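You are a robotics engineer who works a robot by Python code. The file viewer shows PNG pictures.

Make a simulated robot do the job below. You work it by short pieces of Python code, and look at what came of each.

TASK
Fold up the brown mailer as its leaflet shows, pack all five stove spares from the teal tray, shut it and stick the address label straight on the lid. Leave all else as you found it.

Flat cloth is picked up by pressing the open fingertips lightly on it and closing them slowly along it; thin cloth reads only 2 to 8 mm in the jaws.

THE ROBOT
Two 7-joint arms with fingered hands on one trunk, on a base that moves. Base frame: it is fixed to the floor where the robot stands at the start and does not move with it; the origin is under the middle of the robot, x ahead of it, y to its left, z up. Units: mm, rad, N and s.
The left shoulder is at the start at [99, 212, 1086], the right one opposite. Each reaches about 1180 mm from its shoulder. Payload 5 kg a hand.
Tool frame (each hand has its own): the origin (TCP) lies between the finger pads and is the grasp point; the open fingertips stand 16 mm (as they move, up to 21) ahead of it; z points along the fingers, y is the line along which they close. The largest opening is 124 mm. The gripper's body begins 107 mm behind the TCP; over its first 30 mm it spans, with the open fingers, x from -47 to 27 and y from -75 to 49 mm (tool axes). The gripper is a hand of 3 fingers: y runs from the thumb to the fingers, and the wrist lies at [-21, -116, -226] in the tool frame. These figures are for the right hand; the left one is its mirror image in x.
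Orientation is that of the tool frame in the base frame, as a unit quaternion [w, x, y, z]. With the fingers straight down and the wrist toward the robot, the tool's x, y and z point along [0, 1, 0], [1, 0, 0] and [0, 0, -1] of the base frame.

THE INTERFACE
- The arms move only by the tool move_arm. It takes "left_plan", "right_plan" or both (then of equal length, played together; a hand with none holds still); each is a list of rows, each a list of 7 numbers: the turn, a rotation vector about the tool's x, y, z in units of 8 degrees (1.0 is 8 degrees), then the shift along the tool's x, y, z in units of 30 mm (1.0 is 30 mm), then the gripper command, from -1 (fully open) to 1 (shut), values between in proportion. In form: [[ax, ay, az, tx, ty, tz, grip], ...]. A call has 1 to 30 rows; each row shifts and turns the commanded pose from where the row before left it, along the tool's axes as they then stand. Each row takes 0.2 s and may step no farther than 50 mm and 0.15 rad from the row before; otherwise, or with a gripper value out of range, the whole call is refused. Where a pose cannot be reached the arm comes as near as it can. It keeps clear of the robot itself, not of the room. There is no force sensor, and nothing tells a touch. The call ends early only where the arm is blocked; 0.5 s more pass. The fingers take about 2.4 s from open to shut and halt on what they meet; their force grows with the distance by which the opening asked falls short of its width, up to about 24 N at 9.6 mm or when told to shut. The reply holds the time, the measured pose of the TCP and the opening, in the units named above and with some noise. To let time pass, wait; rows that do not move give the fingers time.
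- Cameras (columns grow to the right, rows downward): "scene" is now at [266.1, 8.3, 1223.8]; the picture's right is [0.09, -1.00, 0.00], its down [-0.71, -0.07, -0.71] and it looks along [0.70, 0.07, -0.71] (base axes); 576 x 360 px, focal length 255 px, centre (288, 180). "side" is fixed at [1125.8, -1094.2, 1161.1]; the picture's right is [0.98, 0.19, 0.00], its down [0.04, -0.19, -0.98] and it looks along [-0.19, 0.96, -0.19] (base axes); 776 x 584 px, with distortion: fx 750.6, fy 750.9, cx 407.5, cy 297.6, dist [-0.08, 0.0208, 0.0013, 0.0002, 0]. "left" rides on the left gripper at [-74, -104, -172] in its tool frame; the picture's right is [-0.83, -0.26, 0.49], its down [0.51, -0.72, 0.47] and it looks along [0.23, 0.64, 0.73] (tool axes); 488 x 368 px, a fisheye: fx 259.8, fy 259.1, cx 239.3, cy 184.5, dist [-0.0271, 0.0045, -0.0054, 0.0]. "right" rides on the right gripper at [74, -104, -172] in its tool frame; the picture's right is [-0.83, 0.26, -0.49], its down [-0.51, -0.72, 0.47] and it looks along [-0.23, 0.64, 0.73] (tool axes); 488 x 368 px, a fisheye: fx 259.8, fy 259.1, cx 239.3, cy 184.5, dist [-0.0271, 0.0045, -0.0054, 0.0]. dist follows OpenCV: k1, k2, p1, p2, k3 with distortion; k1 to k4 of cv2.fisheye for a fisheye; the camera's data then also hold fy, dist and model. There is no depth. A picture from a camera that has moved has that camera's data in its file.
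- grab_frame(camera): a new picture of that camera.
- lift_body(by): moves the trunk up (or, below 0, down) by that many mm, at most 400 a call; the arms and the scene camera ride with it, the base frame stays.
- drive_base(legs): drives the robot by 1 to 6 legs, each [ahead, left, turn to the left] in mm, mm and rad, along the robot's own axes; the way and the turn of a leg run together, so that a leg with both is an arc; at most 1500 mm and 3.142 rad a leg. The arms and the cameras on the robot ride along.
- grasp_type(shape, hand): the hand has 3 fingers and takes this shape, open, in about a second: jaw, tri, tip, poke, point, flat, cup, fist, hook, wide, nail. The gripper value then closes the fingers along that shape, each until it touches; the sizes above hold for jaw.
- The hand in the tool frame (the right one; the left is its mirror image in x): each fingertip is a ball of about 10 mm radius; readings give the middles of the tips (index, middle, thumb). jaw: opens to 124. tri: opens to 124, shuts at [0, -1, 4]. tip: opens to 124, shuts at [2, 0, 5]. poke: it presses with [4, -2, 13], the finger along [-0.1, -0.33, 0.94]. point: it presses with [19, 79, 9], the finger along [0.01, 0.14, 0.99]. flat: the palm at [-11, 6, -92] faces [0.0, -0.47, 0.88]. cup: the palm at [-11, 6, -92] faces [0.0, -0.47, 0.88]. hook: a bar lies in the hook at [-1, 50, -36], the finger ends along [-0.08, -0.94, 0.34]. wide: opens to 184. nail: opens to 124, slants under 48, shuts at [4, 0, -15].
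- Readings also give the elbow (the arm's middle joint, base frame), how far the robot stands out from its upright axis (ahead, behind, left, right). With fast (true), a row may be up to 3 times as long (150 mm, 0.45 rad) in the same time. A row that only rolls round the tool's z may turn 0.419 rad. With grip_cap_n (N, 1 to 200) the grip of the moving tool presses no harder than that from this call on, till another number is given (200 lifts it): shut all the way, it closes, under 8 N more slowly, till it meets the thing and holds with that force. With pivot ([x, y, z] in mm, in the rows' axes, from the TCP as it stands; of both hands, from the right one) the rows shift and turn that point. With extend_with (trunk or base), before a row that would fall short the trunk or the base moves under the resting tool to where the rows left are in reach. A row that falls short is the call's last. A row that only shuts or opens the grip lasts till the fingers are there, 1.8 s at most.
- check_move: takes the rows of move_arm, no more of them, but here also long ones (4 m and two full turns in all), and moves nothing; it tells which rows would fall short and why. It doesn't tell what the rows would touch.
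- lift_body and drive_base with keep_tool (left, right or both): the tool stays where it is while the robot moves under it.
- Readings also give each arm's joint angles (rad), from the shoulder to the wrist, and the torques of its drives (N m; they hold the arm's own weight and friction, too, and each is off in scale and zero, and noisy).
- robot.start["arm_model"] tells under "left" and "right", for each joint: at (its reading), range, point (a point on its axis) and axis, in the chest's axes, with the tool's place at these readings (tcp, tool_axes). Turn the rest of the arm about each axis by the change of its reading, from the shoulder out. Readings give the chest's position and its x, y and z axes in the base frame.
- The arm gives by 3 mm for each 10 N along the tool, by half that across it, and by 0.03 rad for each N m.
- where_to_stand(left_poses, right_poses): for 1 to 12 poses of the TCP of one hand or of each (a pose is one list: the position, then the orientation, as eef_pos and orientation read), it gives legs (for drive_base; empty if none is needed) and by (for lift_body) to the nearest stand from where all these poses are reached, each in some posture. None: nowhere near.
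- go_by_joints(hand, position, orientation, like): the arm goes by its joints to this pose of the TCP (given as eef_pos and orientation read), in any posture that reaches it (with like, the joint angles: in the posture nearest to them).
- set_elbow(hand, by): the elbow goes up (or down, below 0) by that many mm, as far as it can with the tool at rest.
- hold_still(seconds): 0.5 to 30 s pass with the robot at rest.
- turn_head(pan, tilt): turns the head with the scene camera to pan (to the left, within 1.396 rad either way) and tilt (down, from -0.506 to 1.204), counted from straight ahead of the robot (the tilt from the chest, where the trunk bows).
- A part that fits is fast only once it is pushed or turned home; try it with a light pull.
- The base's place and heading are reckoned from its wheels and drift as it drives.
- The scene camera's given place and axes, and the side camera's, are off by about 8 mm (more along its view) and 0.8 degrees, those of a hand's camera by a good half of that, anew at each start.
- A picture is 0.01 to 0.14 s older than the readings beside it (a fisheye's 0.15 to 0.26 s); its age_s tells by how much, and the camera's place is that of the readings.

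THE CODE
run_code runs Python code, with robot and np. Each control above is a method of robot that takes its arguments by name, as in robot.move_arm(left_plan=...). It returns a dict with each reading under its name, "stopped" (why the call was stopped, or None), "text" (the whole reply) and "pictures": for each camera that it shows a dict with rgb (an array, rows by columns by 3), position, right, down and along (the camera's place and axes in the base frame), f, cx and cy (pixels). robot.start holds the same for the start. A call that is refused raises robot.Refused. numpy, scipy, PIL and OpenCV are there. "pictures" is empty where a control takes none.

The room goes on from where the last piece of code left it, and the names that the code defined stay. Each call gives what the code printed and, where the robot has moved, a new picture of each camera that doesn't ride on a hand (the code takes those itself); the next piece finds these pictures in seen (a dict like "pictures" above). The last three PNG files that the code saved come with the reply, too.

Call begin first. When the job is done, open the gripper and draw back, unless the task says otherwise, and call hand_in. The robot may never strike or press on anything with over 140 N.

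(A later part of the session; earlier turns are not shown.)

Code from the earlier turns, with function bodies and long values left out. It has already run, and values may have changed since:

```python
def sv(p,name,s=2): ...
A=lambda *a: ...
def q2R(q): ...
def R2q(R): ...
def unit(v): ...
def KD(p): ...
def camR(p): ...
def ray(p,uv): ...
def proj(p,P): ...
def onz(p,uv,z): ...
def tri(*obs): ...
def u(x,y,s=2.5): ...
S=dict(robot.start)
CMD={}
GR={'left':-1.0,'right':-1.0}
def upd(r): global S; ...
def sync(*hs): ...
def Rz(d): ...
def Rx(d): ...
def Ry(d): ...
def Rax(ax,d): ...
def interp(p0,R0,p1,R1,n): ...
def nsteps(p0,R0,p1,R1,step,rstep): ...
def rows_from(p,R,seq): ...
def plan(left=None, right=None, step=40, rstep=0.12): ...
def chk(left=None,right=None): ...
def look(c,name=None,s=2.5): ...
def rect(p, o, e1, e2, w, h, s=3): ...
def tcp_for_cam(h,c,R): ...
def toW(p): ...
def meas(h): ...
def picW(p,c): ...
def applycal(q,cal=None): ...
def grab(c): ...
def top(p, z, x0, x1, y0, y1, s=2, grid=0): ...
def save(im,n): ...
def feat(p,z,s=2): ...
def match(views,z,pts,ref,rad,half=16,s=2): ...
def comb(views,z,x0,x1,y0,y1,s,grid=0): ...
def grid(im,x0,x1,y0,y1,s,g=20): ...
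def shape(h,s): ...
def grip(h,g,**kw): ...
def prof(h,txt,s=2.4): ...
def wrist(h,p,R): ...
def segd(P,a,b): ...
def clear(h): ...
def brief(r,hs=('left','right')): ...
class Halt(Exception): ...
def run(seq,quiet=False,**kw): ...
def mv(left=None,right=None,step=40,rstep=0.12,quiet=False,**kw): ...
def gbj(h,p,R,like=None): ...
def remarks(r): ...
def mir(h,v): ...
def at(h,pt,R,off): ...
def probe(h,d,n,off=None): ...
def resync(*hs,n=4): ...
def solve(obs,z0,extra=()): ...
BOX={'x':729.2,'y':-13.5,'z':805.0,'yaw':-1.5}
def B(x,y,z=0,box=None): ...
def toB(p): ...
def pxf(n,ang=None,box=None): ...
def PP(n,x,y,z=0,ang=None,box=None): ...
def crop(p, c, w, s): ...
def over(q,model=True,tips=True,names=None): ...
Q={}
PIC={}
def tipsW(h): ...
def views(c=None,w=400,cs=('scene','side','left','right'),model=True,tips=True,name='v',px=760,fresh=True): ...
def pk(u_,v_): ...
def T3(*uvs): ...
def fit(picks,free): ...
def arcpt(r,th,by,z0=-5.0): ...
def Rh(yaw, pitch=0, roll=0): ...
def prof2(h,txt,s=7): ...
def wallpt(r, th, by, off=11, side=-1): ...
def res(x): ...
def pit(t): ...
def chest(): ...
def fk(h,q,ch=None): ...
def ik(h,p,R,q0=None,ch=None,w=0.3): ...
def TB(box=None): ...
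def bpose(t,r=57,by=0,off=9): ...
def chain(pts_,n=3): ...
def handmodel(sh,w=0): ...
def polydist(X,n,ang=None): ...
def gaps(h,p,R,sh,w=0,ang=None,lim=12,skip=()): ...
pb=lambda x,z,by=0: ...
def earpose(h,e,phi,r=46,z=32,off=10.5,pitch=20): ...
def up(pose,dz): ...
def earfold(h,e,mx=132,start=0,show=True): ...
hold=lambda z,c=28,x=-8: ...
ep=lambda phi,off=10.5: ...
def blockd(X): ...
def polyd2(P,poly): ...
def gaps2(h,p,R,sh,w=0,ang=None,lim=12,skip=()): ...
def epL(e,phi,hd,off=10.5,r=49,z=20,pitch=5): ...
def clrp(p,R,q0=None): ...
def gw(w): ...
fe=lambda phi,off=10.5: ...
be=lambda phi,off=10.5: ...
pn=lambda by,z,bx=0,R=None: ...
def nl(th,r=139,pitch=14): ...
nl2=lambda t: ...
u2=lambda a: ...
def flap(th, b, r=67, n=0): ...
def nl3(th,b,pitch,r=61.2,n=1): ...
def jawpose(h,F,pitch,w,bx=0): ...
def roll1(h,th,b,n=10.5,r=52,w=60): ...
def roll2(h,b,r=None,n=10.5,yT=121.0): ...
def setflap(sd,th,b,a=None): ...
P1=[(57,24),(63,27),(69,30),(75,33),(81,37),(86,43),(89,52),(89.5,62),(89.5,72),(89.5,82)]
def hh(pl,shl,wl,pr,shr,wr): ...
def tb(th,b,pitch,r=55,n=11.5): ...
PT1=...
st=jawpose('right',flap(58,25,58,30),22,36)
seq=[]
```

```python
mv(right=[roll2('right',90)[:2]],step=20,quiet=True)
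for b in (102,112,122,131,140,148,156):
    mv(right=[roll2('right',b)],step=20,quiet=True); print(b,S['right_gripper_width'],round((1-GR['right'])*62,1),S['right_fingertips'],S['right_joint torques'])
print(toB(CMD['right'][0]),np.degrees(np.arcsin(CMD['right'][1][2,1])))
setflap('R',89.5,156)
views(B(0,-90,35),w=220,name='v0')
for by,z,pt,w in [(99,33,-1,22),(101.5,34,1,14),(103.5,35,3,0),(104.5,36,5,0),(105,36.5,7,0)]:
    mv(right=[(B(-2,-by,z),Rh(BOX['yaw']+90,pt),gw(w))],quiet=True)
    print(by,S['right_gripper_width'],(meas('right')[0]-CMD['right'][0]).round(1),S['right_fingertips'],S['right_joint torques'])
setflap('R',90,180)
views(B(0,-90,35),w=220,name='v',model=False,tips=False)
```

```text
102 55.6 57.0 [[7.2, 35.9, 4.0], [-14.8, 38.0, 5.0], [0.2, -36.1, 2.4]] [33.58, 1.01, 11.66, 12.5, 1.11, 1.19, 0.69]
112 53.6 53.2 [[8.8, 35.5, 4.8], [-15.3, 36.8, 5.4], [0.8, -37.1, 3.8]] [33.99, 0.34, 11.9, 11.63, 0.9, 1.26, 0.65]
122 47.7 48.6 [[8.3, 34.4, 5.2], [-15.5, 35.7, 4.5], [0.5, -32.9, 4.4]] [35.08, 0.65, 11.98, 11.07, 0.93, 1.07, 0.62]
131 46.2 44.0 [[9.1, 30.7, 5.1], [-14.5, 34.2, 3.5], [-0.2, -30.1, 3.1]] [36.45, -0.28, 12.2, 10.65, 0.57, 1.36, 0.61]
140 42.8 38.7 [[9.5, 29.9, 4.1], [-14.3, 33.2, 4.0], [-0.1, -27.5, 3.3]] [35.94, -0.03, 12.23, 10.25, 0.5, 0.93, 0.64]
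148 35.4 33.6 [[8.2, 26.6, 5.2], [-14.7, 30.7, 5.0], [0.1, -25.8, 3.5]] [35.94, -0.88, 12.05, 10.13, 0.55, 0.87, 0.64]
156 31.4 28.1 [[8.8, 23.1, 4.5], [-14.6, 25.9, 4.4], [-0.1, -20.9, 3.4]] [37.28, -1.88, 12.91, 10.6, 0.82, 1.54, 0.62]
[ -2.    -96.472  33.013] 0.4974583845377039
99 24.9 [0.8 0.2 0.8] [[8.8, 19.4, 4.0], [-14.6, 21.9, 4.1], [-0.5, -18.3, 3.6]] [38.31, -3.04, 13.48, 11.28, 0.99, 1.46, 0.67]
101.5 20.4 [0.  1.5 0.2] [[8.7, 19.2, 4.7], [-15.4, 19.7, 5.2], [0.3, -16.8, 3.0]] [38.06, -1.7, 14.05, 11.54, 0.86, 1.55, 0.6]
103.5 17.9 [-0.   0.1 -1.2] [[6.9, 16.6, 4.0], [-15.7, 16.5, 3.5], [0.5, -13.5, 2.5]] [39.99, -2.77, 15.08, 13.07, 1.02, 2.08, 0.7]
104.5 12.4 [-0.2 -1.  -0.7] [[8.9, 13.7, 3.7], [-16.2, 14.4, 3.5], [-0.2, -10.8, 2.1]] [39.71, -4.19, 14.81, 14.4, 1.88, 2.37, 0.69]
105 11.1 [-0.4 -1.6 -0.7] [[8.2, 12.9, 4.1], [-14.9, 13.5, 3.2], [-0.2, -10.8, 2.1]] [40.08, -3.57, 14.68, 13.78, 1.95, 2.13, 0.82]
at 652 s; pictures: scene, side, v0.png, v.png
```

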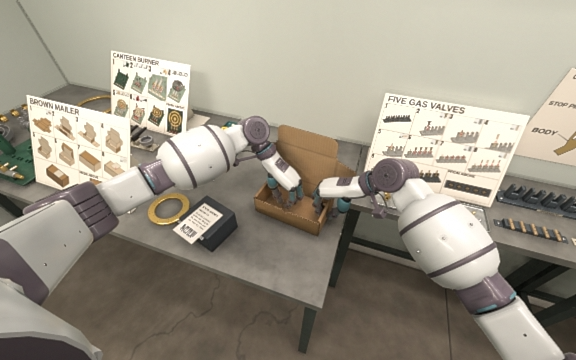

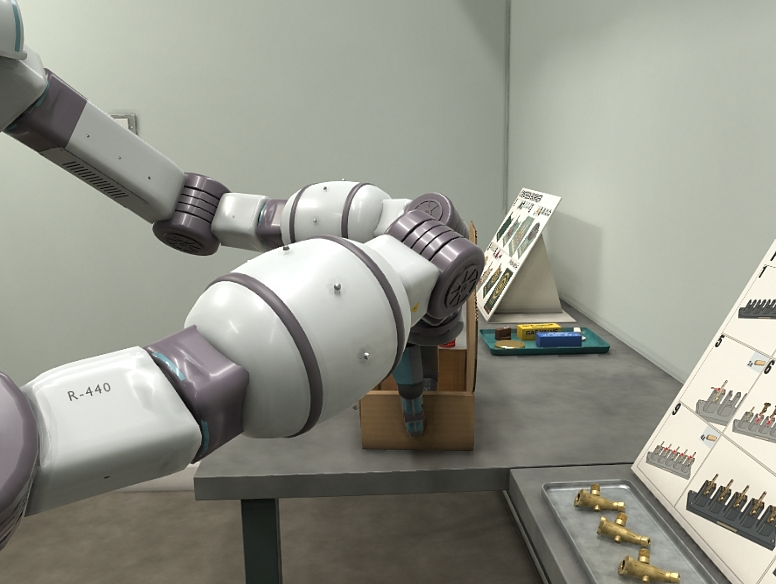

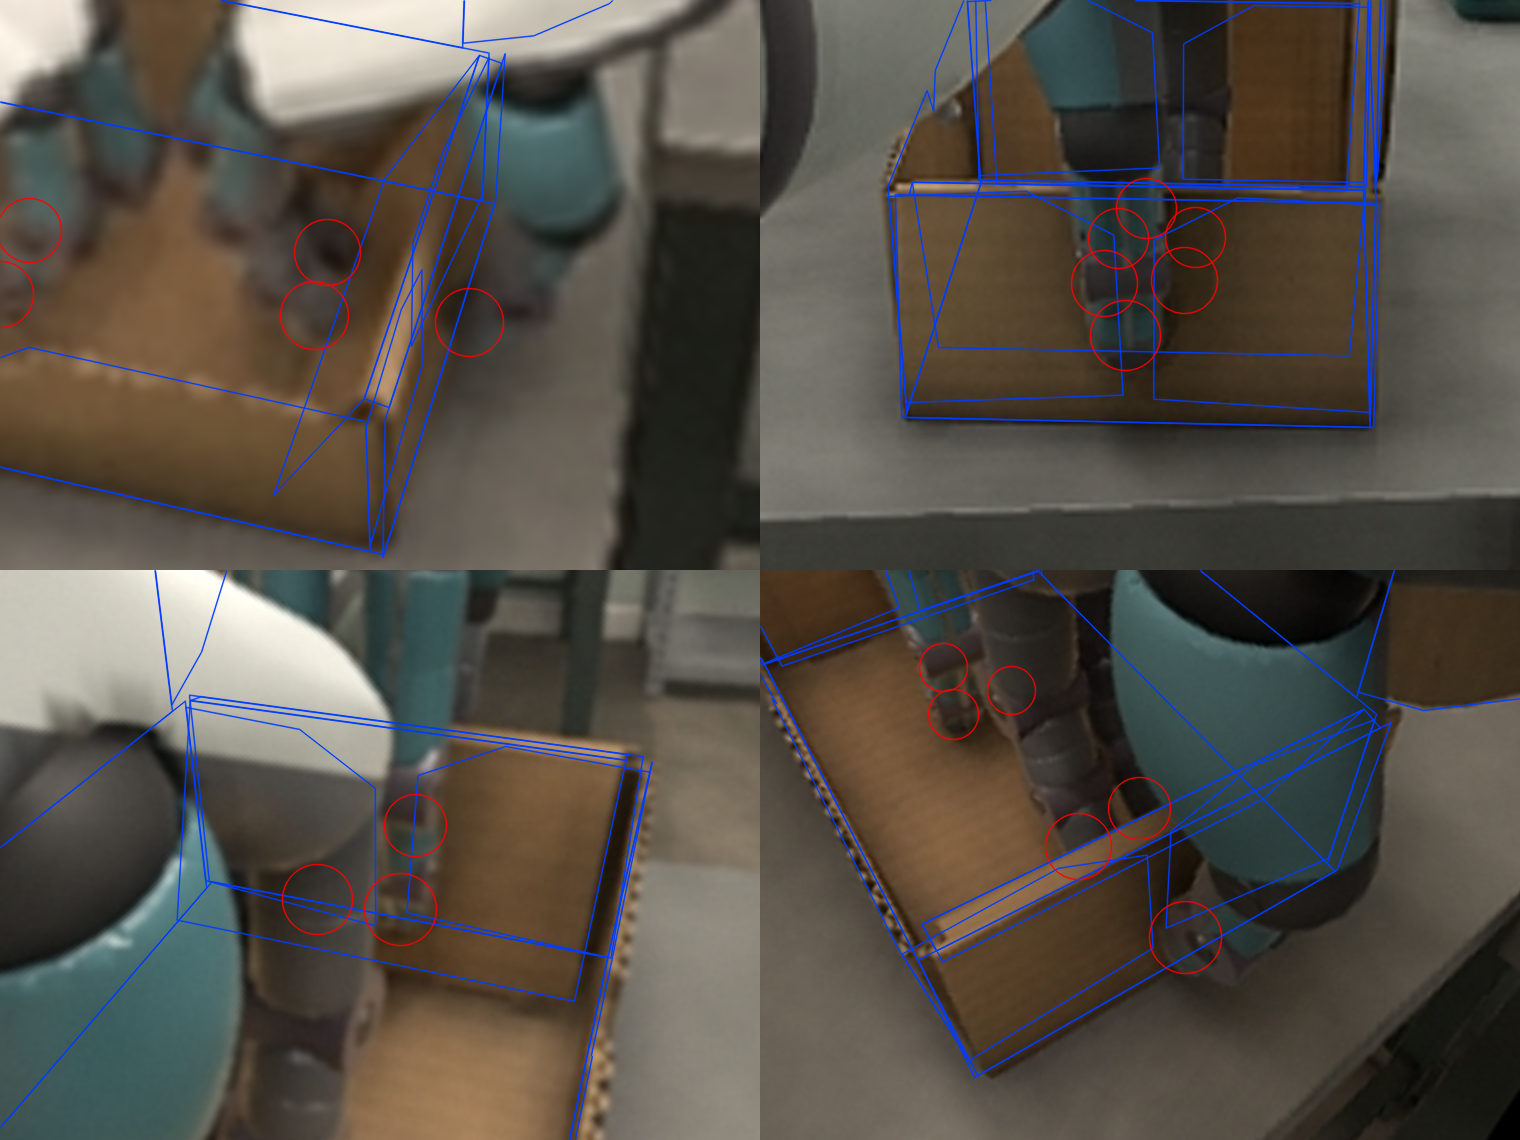

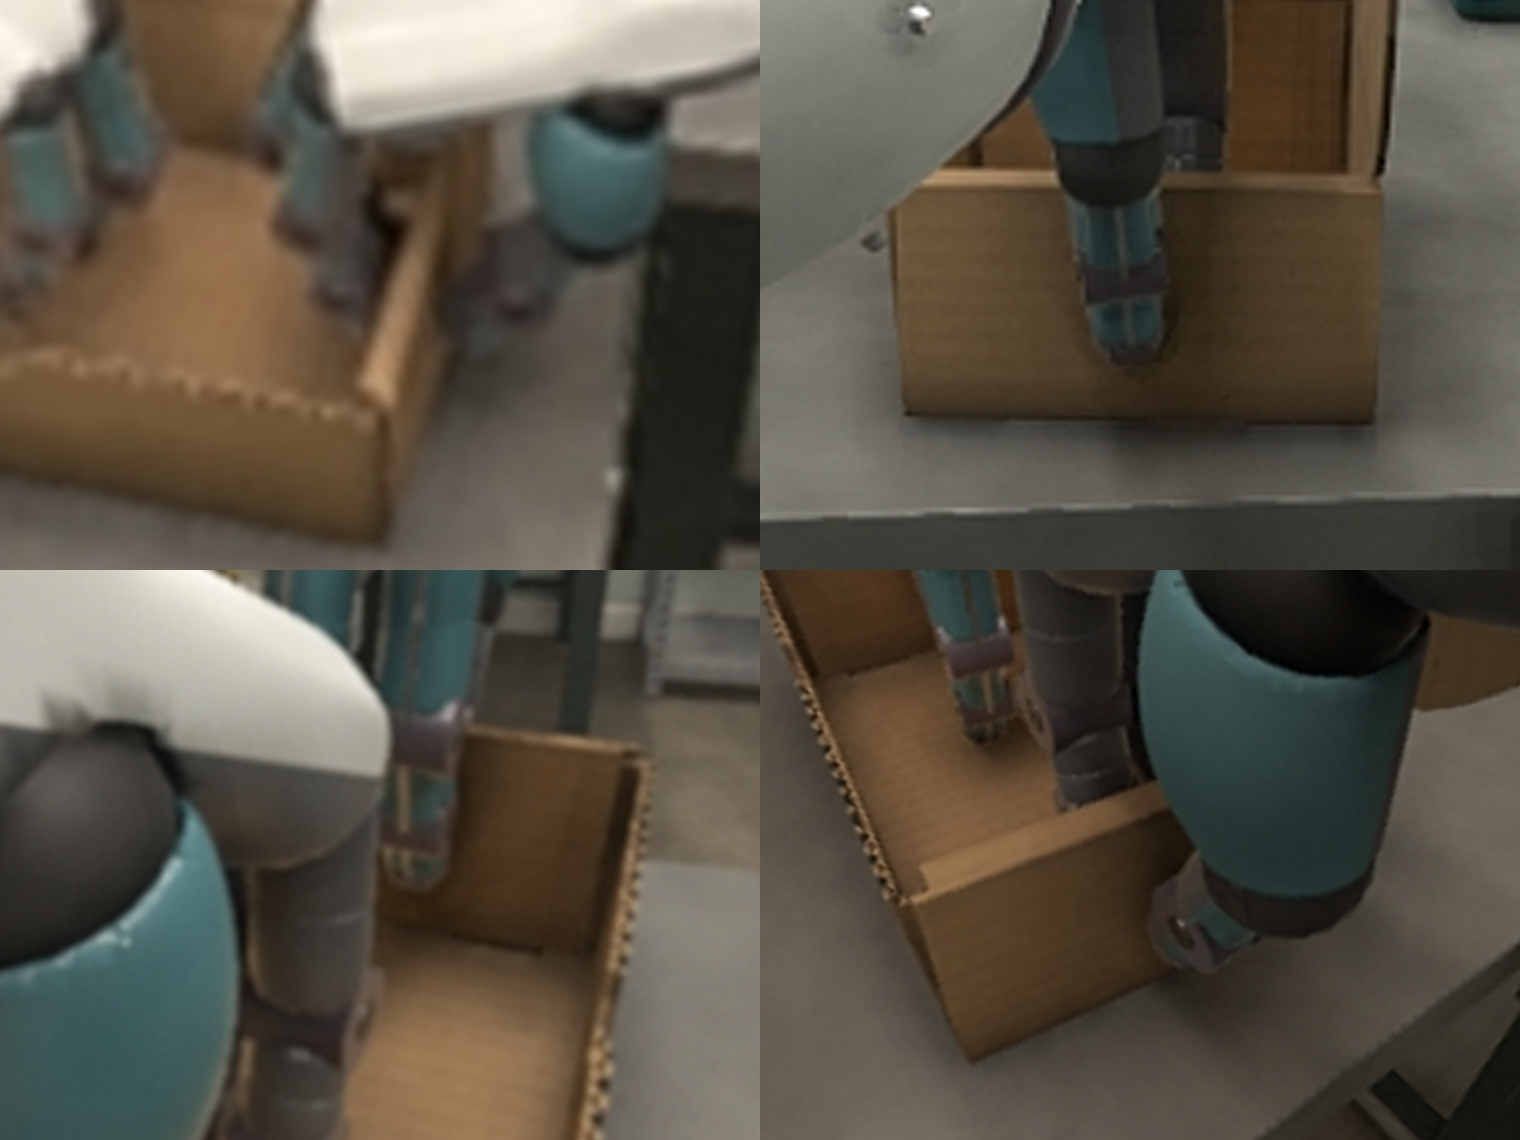

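```python
mv(right=[(B(-2,-104.5,32.5),Rh(BOX['yaw']+90,4),1.0)],quiet=True); print(S['right_gripper_width'],S['right_joint torques'])
grip('right',gw(20)); grip('right',gw(40))
mv(right=[up(CMD['right'],50),(B(-10,-200,150),Rh(BOX['yaw']+90,10))],step=20)
mv(left=[(B(-8,34,22),None),(B(-15,34,110),None),(B(-15,150,160),Rh(BOX['yaw']-90,5))],step=20)
views(B(0,0,35),w=340,name='v',model=False,tips=False)
```

```text
11.0 [36.89, -3.51, 13.3, 12.25, 1.51, 2.14, 0.68]
right [ 664.9 -304.6  955.9] err [-0.8  0.6  0.9] [ 0.1 -0.2  0. ] w 37.9 elb [ 367. -743. 1012.] clr 316 q [ 1.02  0.52 -0.71  1.81  1.38 -1.3  -0.65]
left [691.9  43.2 963.9] err [ 1.3 -0.7 -1.1] [-0.   0.1  0.1] w 6.2 elb [ 295.  277. 1119.] clr 193 q [ 1.08  0.95 -0.64  1.51  1.82 -1.55 -1.29]
at 661 s; pictures: scene, side, v.png
```

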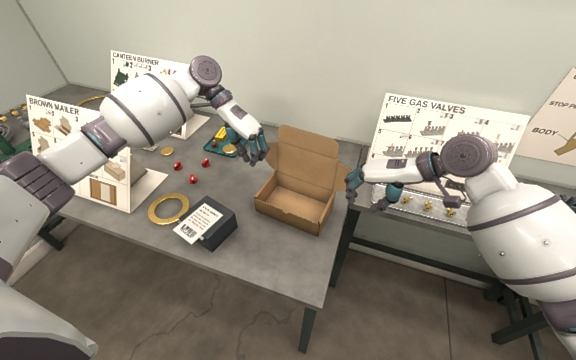

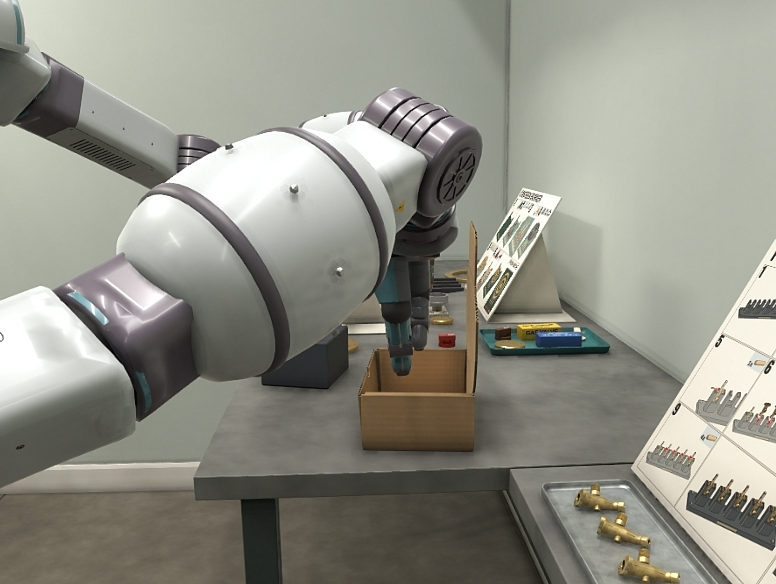

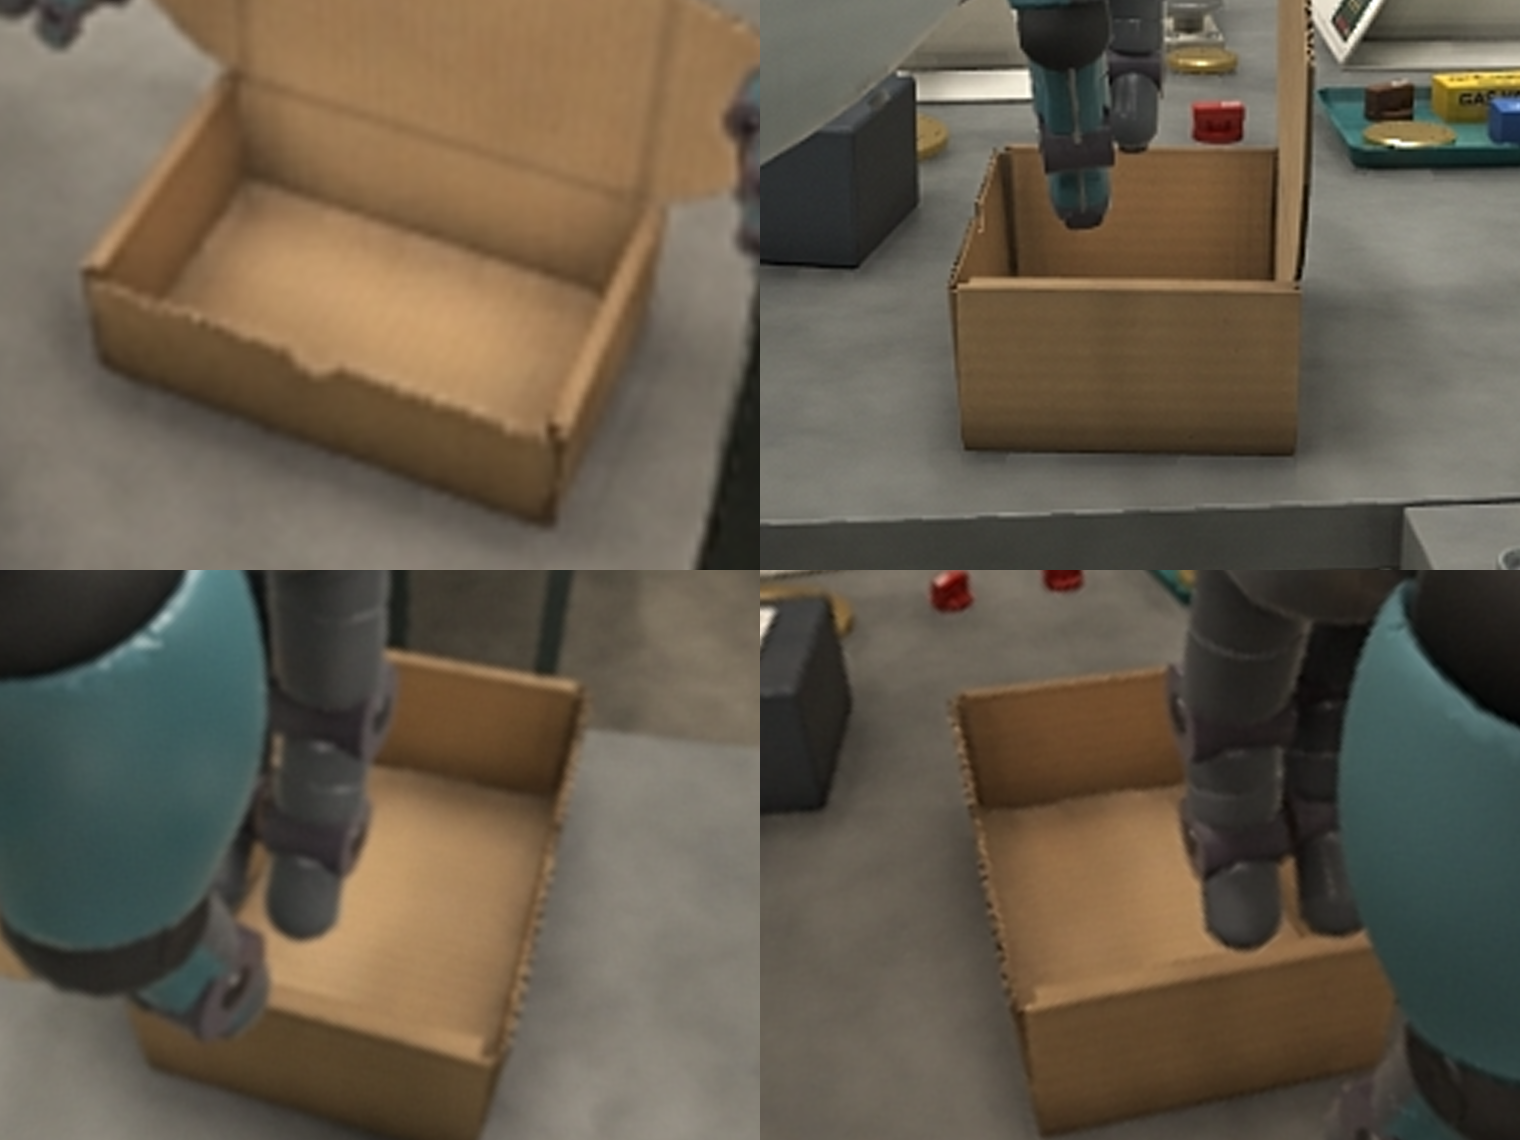

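```python
mv(right=[(A(640,-430,1000),Rh(70,5),-1.0)],step=35,quiet=True)
mv(left=[(A(700,110,1010),Rh(-60,0),-1.0),(A(740,170,1020),Rh(-20,0)),(A(770,200,1020),Rh(15,0))],step=35)
r=upd(robot.drive_base(legs=[[70,80,0]],keep_tool='both')); brief(r); print(S['robot x, y, heading'],r['stopped'])
resync('left','right',n=2)
mv(left=[(A(850,240,960),Rh(20,0))],step=35)
r=upd(robot.turn_head(pan=0.5,tilt=0.7))
views(A(945,285,815),w=320,name='v',model=False)
```

```text
left [ 772.   198.2 1021.9] err [ 2.  -1.8  1.9] [-0.2 -0.1  0.3] w 117.1 elb [ 242.  325. 1170.] clr 220 q [ 1.04  1.14 -0.61  1.73  0.87 -1.25  0.69]
left [ 770.4  198.3 1020.5] err [ 0.4 -1.7  0.5] [-0.1 -0.1  0. ] w 117.1 elb [ 281.  423. 1180.] clr 210 q [ 0.97  1.2  -0.62  2.01  0.82 -1.33  0.92]
right [ 639.9 -428.4  999.3] err [-0.1  1.6 -0.7] [-0.   0.1 -0. ] w 123.5 elb [ 292. -834. 1079.] clr 364 q [ 0.77  0.99 -0.43  2.16  1.48 -1.24 -0.45]
[405.2, -395.4, 0.214] None
resync left [0.1 0.3 0.2]
resync right [0.8 2.4 0. ]
left [850.6 240.4 961.4] err [0.6 0.4 1.4] [-0.3 -0.   0.1] w 117.1 elb [ 327.  388. 1135.] clr 140 q [ 1.01  1.05 -0.65  1.74  0.72 -1.28  0.85]
at 674 s; pictures: scene, side, v.png
```

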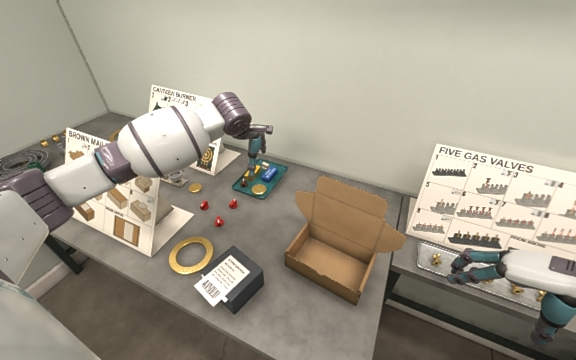

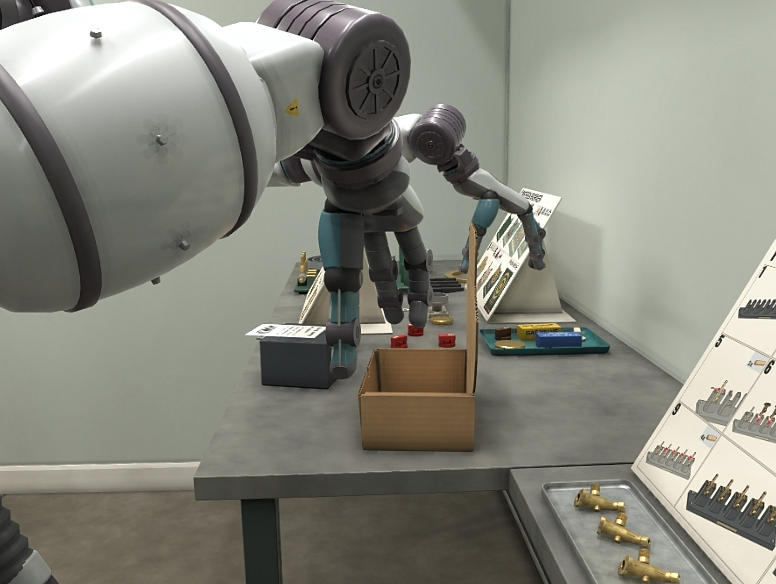

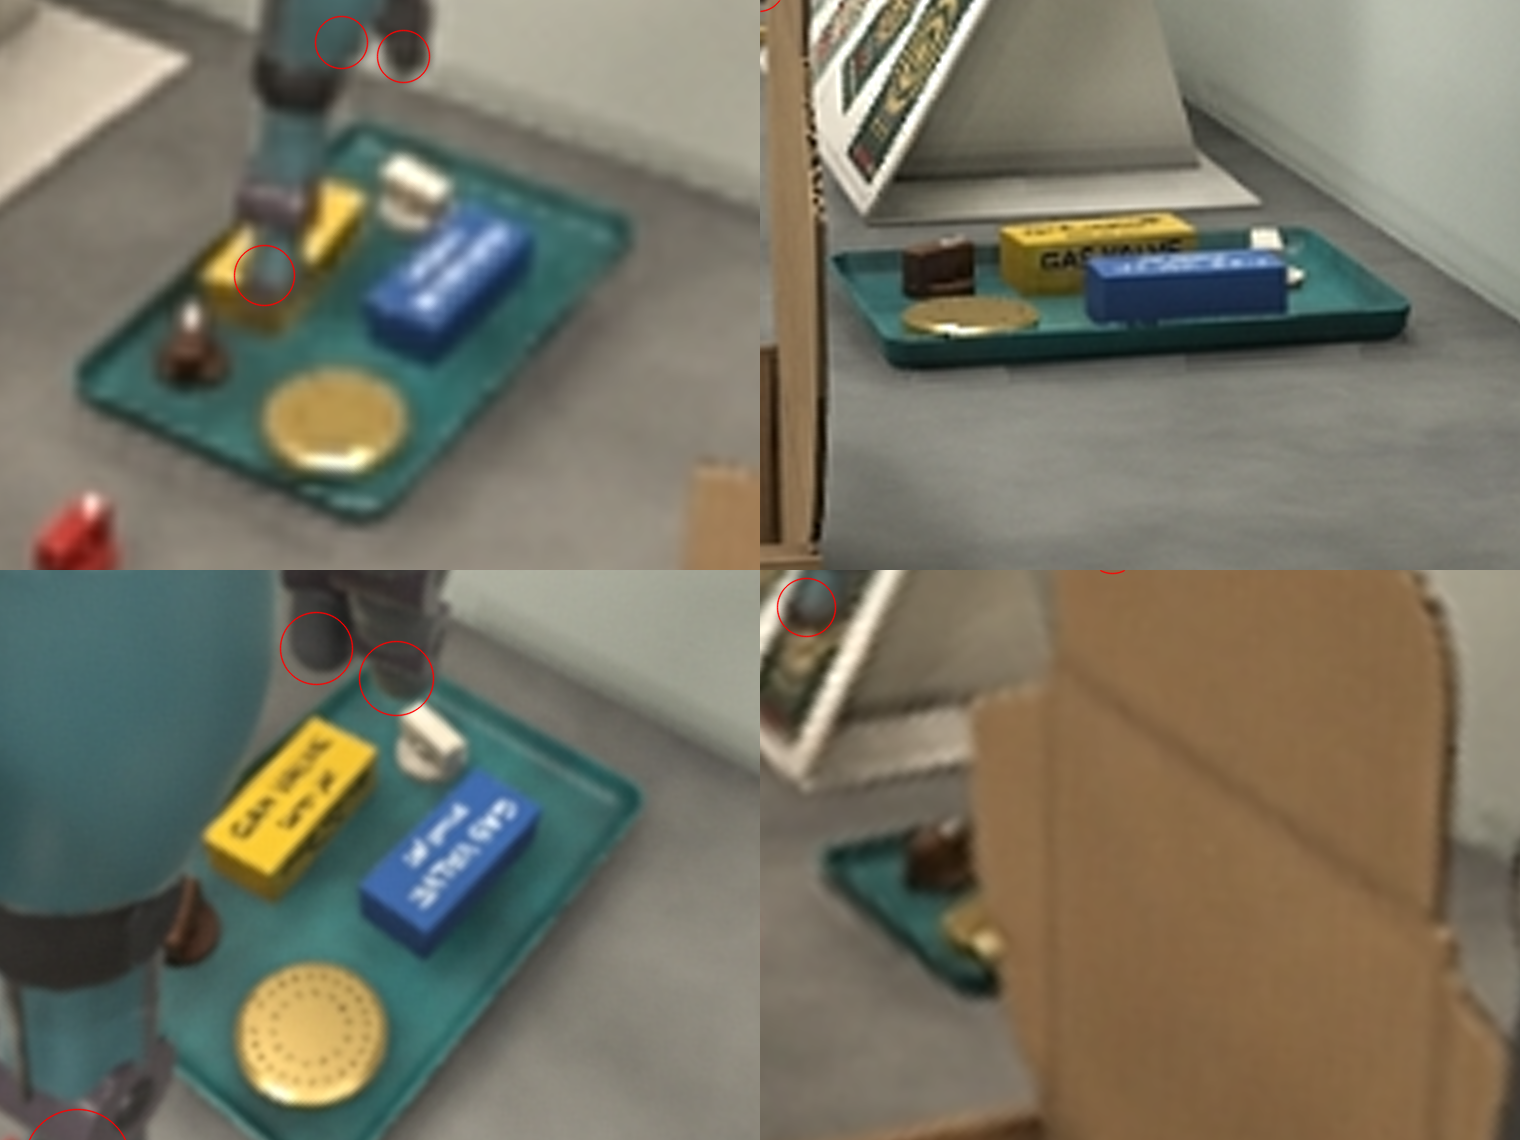

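```python
TA=PIC['left']
r=upd(robot.set_elbow(hand='left',by=-60)); brief(r,('left',))
mv(left=[(A(925,300,925),Rh(70,0))],step=35)
upd(robot.hold_still(seconds=0.5))
TBp=grab('left')
c=A(945,290,815)
Q['A']=crop(TA,c,300,760/300); Q['B']=crop(TBp,c,300,760/300)
save(np.hstack([Q['A']['rgb'][:570,:760],Q['B']['rgb'][:570,:760]]),'ab')
save(np.hstack([top(TA,833,810,1090,180,400,s=3,grid=20),top(TBp,833,810,1090,180,400,s=3,grid=20)]),'t')
```

```text
left [850.2 239.5 961.6] err [ 0.2 -0.5  1.6] [-0.2 -0.2 -0.1] w 117.1 elb [ 326.  360. 1080.] clr 134 q [ 0.88  0.93 -0.42  1.74  0.63 -1.37  0.73]
left [924.9 299.4 925.6] err [-0.1 -0.6  0.6] [-0.1 -0.1  0.5] w 117.1 elb [ 435.  259. 1056.] clr 145 q [ 1.1   0.65 -0.47  1.32  0.17 -1.7   1.3 ]
at 680 s; pictures: scene, side, ab.png, t.png
```

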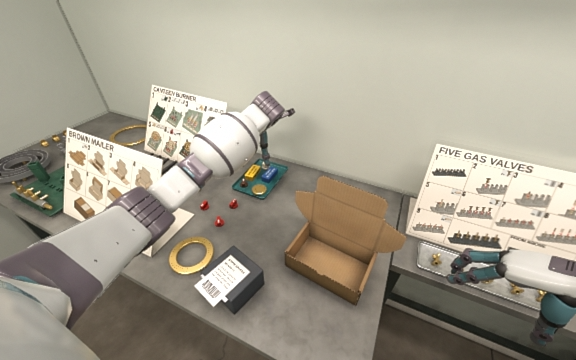

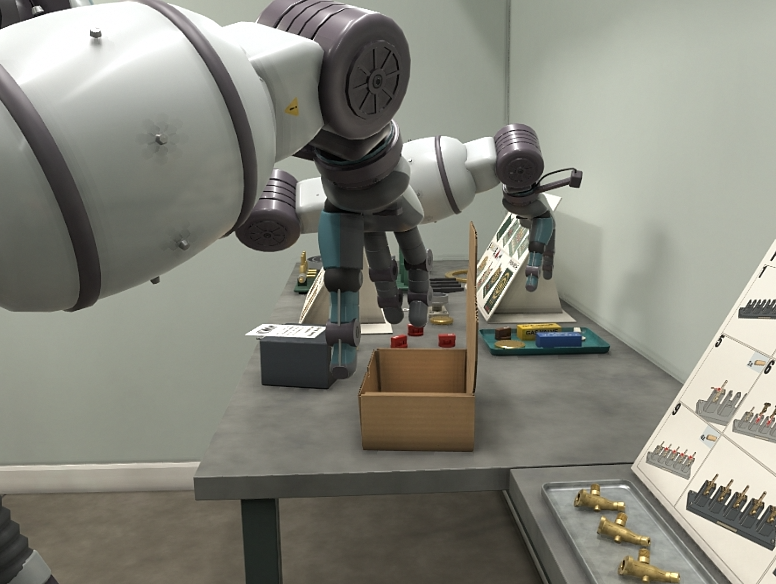

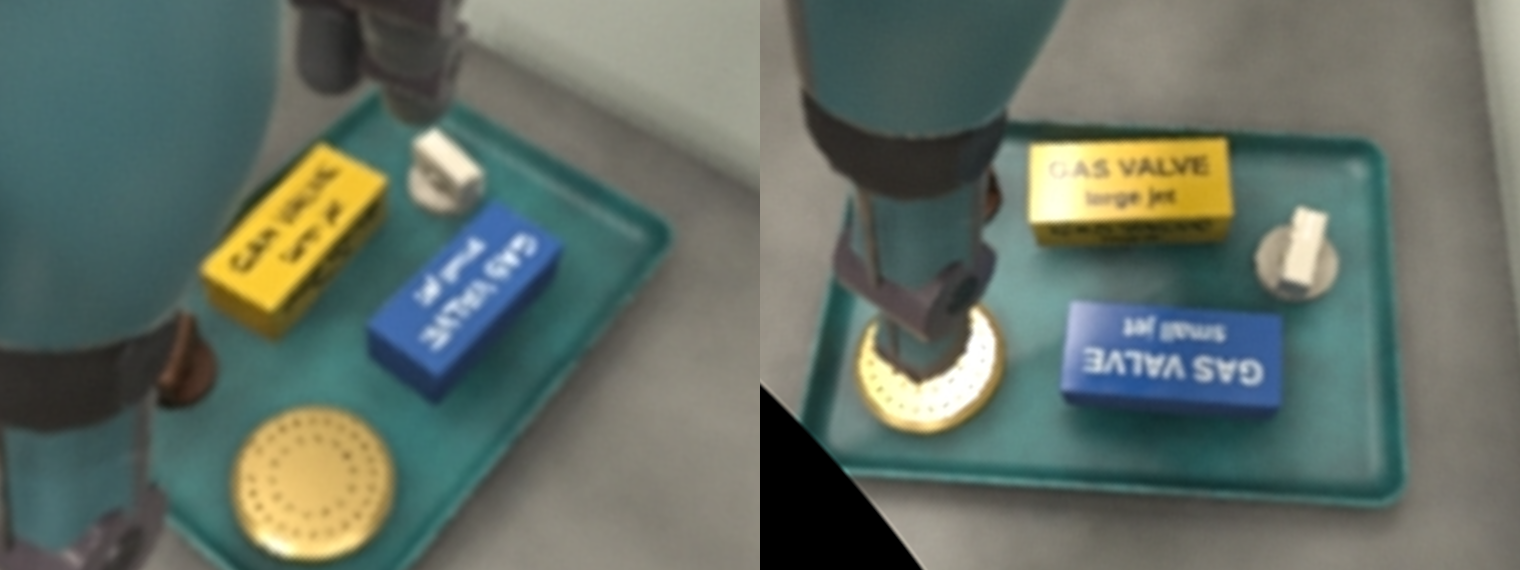

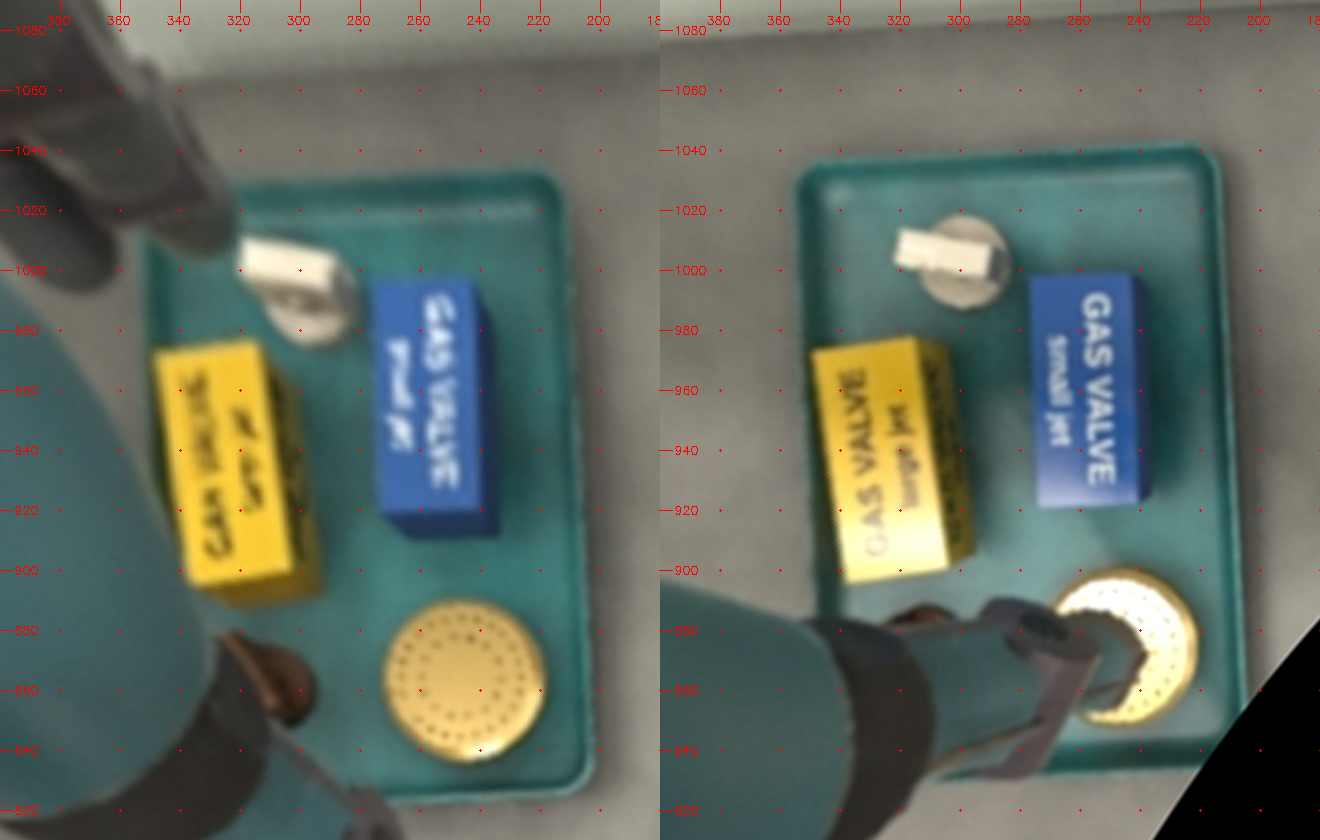

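```python
def t2(a,b): 
    X,e=tri((Q['A'],a),(Q['B'],(b[0]-760,b[1]))); return X
Y=np.array([t2(*p) for p in [((323,144),(1226,139)),((387,178),(1233,217)),((270,307),(1029,222)),((200,270),(1029,143))]])
Bl=np.array([t2(*p) for p in [((497,200),(1281,314)),((564,247),(1282,396)),((433,372),(1062,391)),((367,322),(1070,302))]])
Wk=np.array([t2(*p) for p in [((423,137),(1311,211)),((470,175),(1298,281))]])
print(Y.round(1),Bl.round(1),Wk.round(1),sep='\n')
print('disc',t2((313,480),(929,360)),'ybot',t2((277,339),(1037,245)),'bbot',t2((436,403),(1066,405)),'wbase',t2((445,180),(1297,262)))
for n,X in (('Y',Y),('B',Bl)):
    d=(X[0]+X[1]-X[2]-X[3])/2; e=(X[0]+X[3]-X[1]-X[2])/2
    print(n,X.mean(0).round(1),np.linalg.norm(d).round(1),np.linalg.norm(e).round(1),np.degrees(np.arctan2(d[1],d[0])).round(1))
mv(left=[(A(880,370,925),Rh(60,0))],step=35)
upd(robot.hold_still(seconds=0.5))
TC=grab('left')
save(np.hstack([top(TC,833,810,1090,180,400,s=3,grid=20),top(TC,812,810,1090,180,400,s=3,grid=20)]),'t')
views(A(880,290,815),w=180,name='v',model=False,cs=('left','side'))
```

```text
[[973.2 348.5 832.2]
 [978.3 316.3 830.2]
 [900.9 304.  833.7]
 [895.3 337.6 832.7]]
[[ 998.3  276.7  831.8]
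 [1001.   246.2  826.5]
 [ 922.3  242.4  829.9]
 [ 920.8  274.1  832. ]]
[[1009.2  324.1  825.3]
 [1004.8  294.   826.8]]
disc [868.489 251.191 814.934] ybot [901.281 303.82  811.862] bbot [922.189 240.754 810.094] wbase [1006.964  308.478  810.994]
Y [936.9 326.6 832.2] 78.5 33.3 8.5
B [960.6 259.9 830. ] 78.2 31.4 2.3
left [880.1 367.8 925.4] err [ 0.1 -2.2  0.4] [-0.1 -0.3  0.1] w 117.1 elb [ 372.  320. 1063.] clr 92 q [ 0.97  0.82 -0.39  1.43  0.32 -1.56  1.14]
at 685 s; pictures: scene, side, t.png, v.png
```

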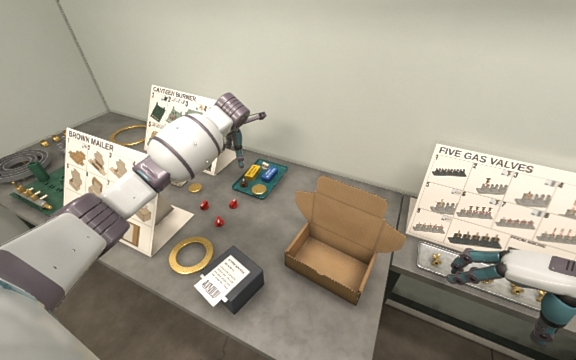

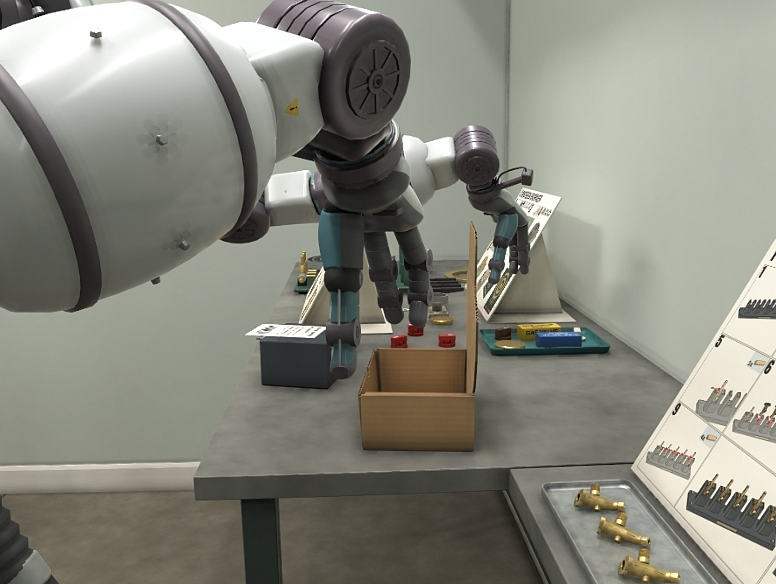

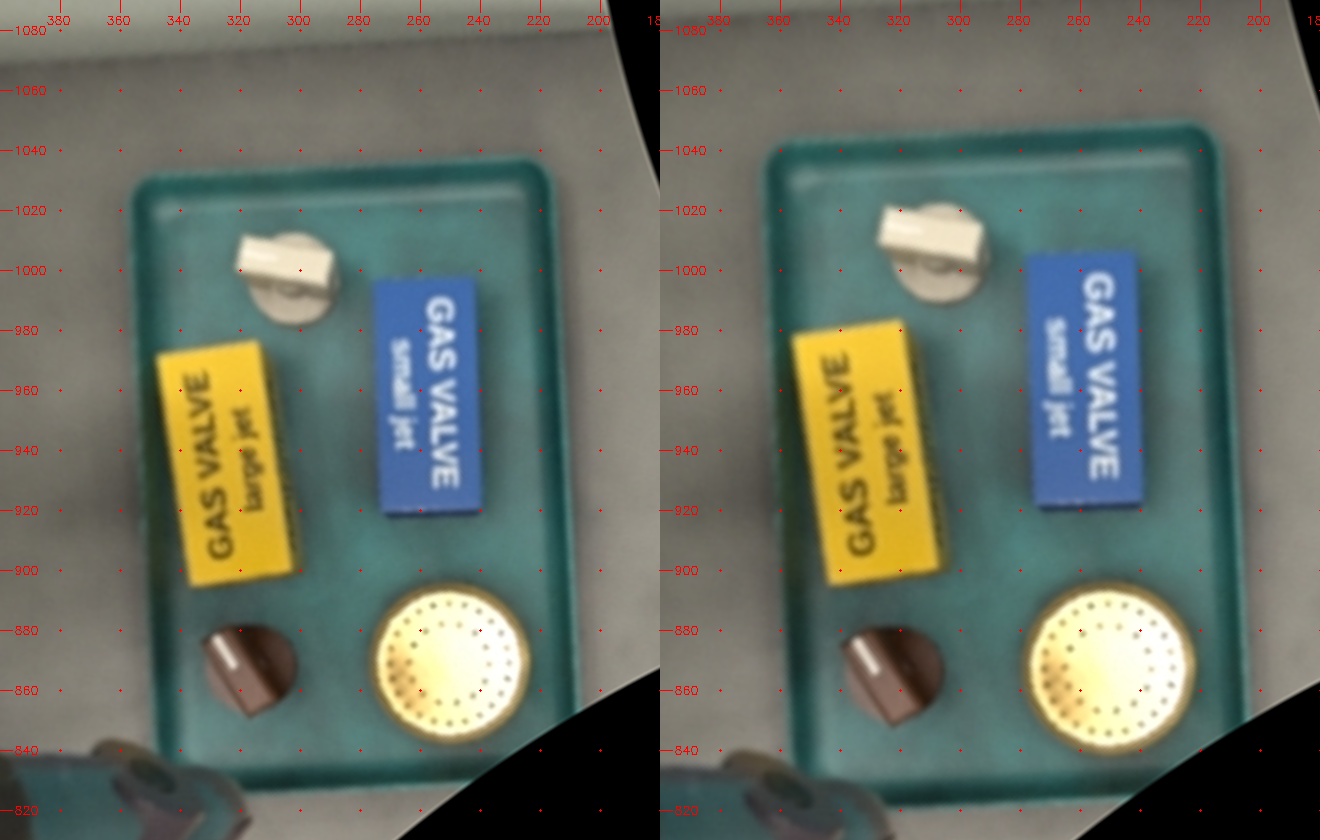

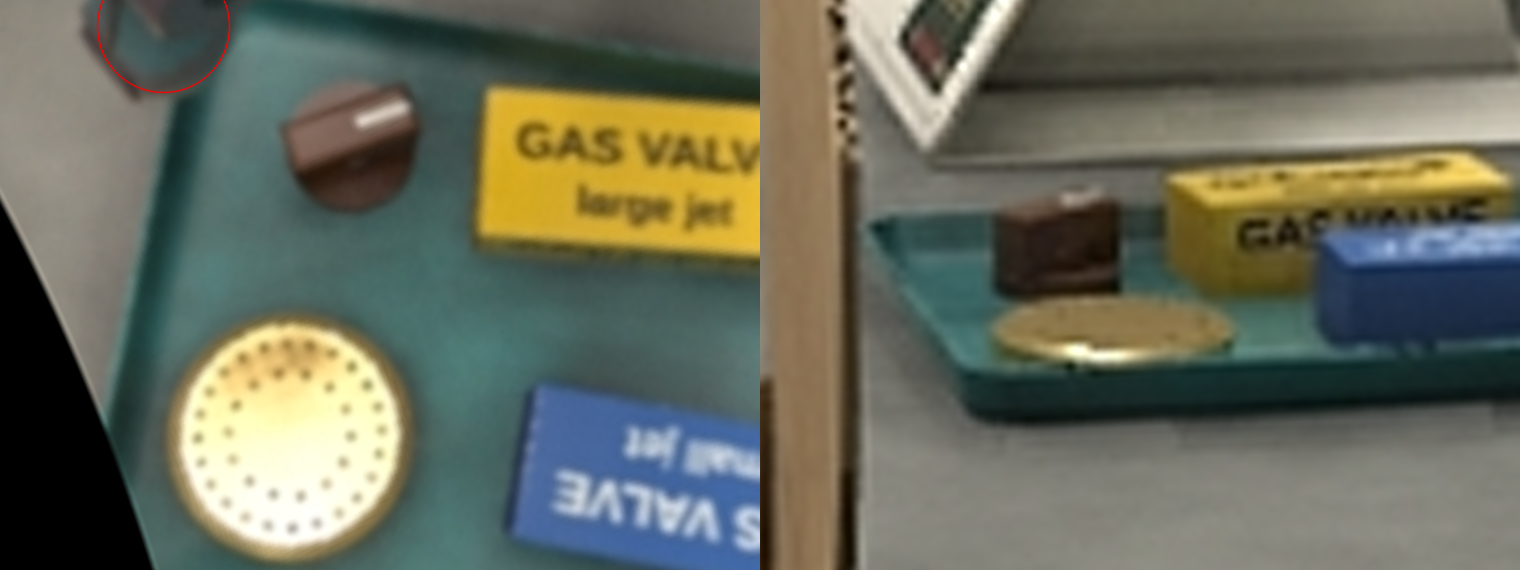

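```python
def ptool(c,R,dx=0): return A(c)-R@A(dx,0,0)
RB=Rh(92.2); pB=ptool((960,258.5,827),RB,10)
print(pB,clrp(pB,RB))
mv(left=[(A(930,290,925),Rh(80,0),gw(43)),(pB+A(0,0,50),RB,gw(43))],step=35)
mv(left=[(pB+A(0,0,22),RB)],step=15,quiet=True)
views(A(965,258,825),w=160,name='v',model=False,cs=('left','side'))
```

```text
[969.993 258.884 827.   ] (222, np.float64(0.0), array([ 1.23,  0.42, -0.53,  0.86,  0.02, -1.68,  1.65]))
left [971.1 257.2 878.1] err [ 1.1 -1.7  1.1] [-0.  -0.3  0.2] w 42.7 elb [ 513.  165. 1070.] clr 219 q [ 1.25  0.43 -0.5   0.94  0.   -1.77  1.61]
at 691 s; pictures: scene, side, v.png
```

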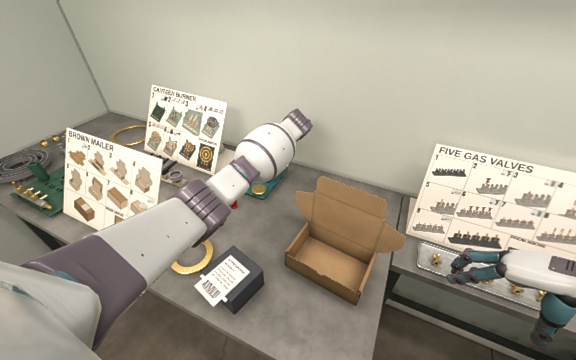

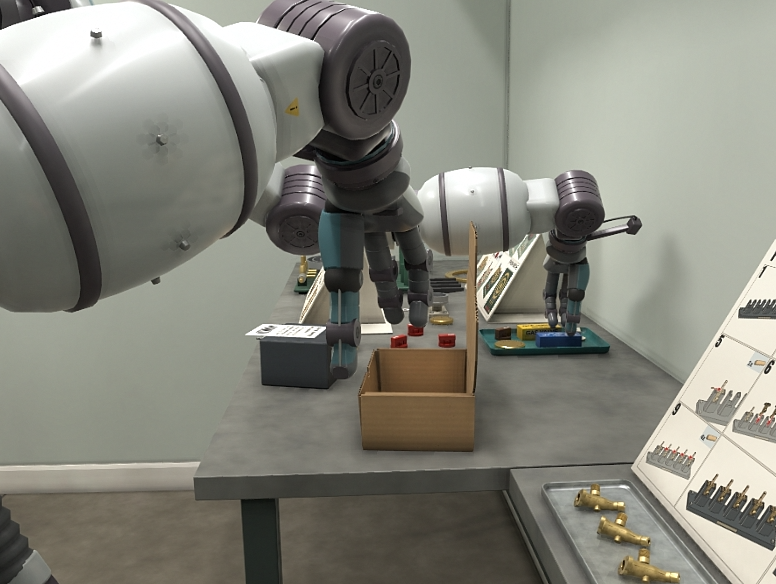

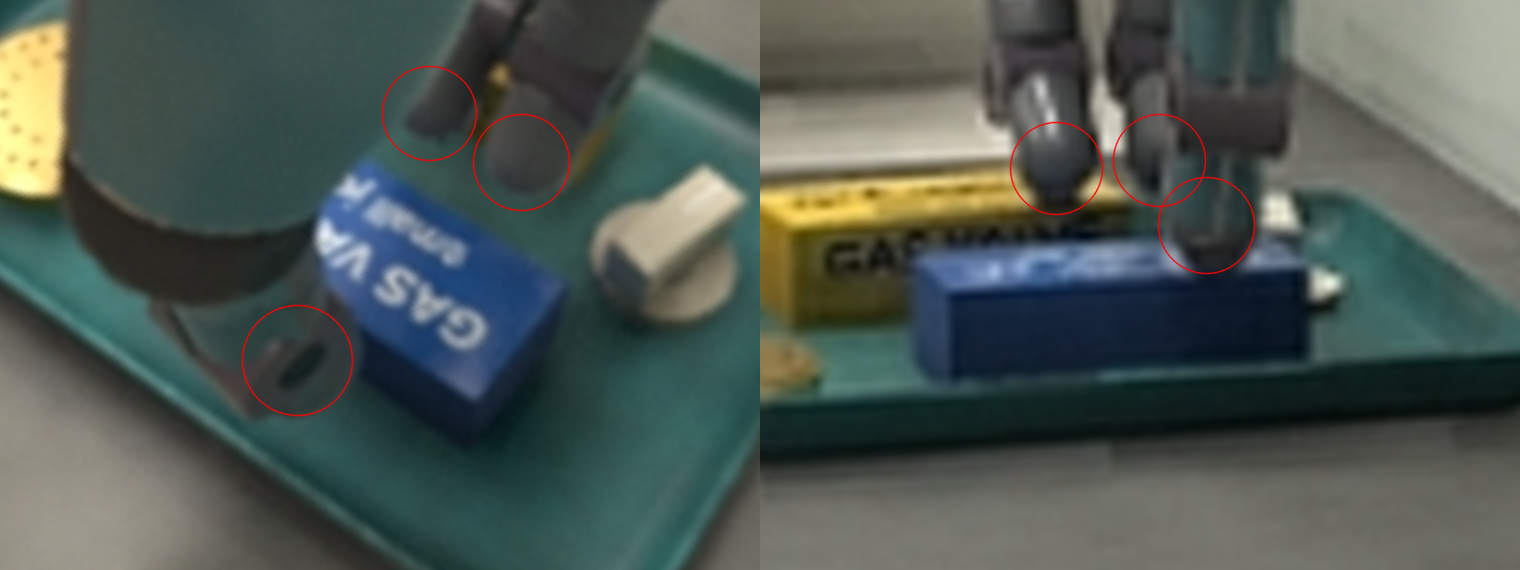

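```python
mv(left=[(pB,RB)],step=8); print(S['left_fingertips'],S['left_joint torques'])
grip('left',1.0,grip_cap_n=12); print(S['left_gripper_width'],S['left_fingertips'])
mv(left=[(pB+A(0,0,20),RB)],step=7,quiet=True)
mv(left=[(pB+A(0,0,60),RB)],step=15); print(S['left_gripper_width'],S['left_fingertips'],S['left_joint torques'])
views(pB+A(-10,0,45),w=160,name='v',model=False,cs=('left','side'))
```

```text
left [970.2 257.9 828.7] err [ 0.2 -0.9  1.7] [ 0.1 -0.4  0.2] w 42.6 elb [ 511.  157. 1062.] clr 225 q [ 1.23  0.41 -0.53  0.86  0.01 -1.68  1.65]
[[-7.6, 31.2, 4.9], [15.4, 30.9, 5.1], [-0.1, -32.2, 4.3]] [43.81, 9.08, 6.69, 11.25, -1.19, -0.03, 0.21]
29.9 [[-7.6, 23.9, 5.5], [15.8, 25.1, 4.9], [-0.7, -24.6, 2.6]]
left [970.2 257.7 887.8] err [ 0.2 -1.2  0.8] [-0.  -0.5  0.2] w 27.7 elb [ 512.  171. 1071.] clr 214 q [ 1.25  0.44 -0.51  0.96  0.01 -1.79  1.61]
27.7 [[-9.0, 23.1, 4.6], [15.4, 24.0, 5.6], [-0.2, -26.5, 4.3]] [45.25, 9.18, 8.21, 11.77, -1.11, 0.01, 0.17]
at 695 s; pictures: scene, side, v.png
```

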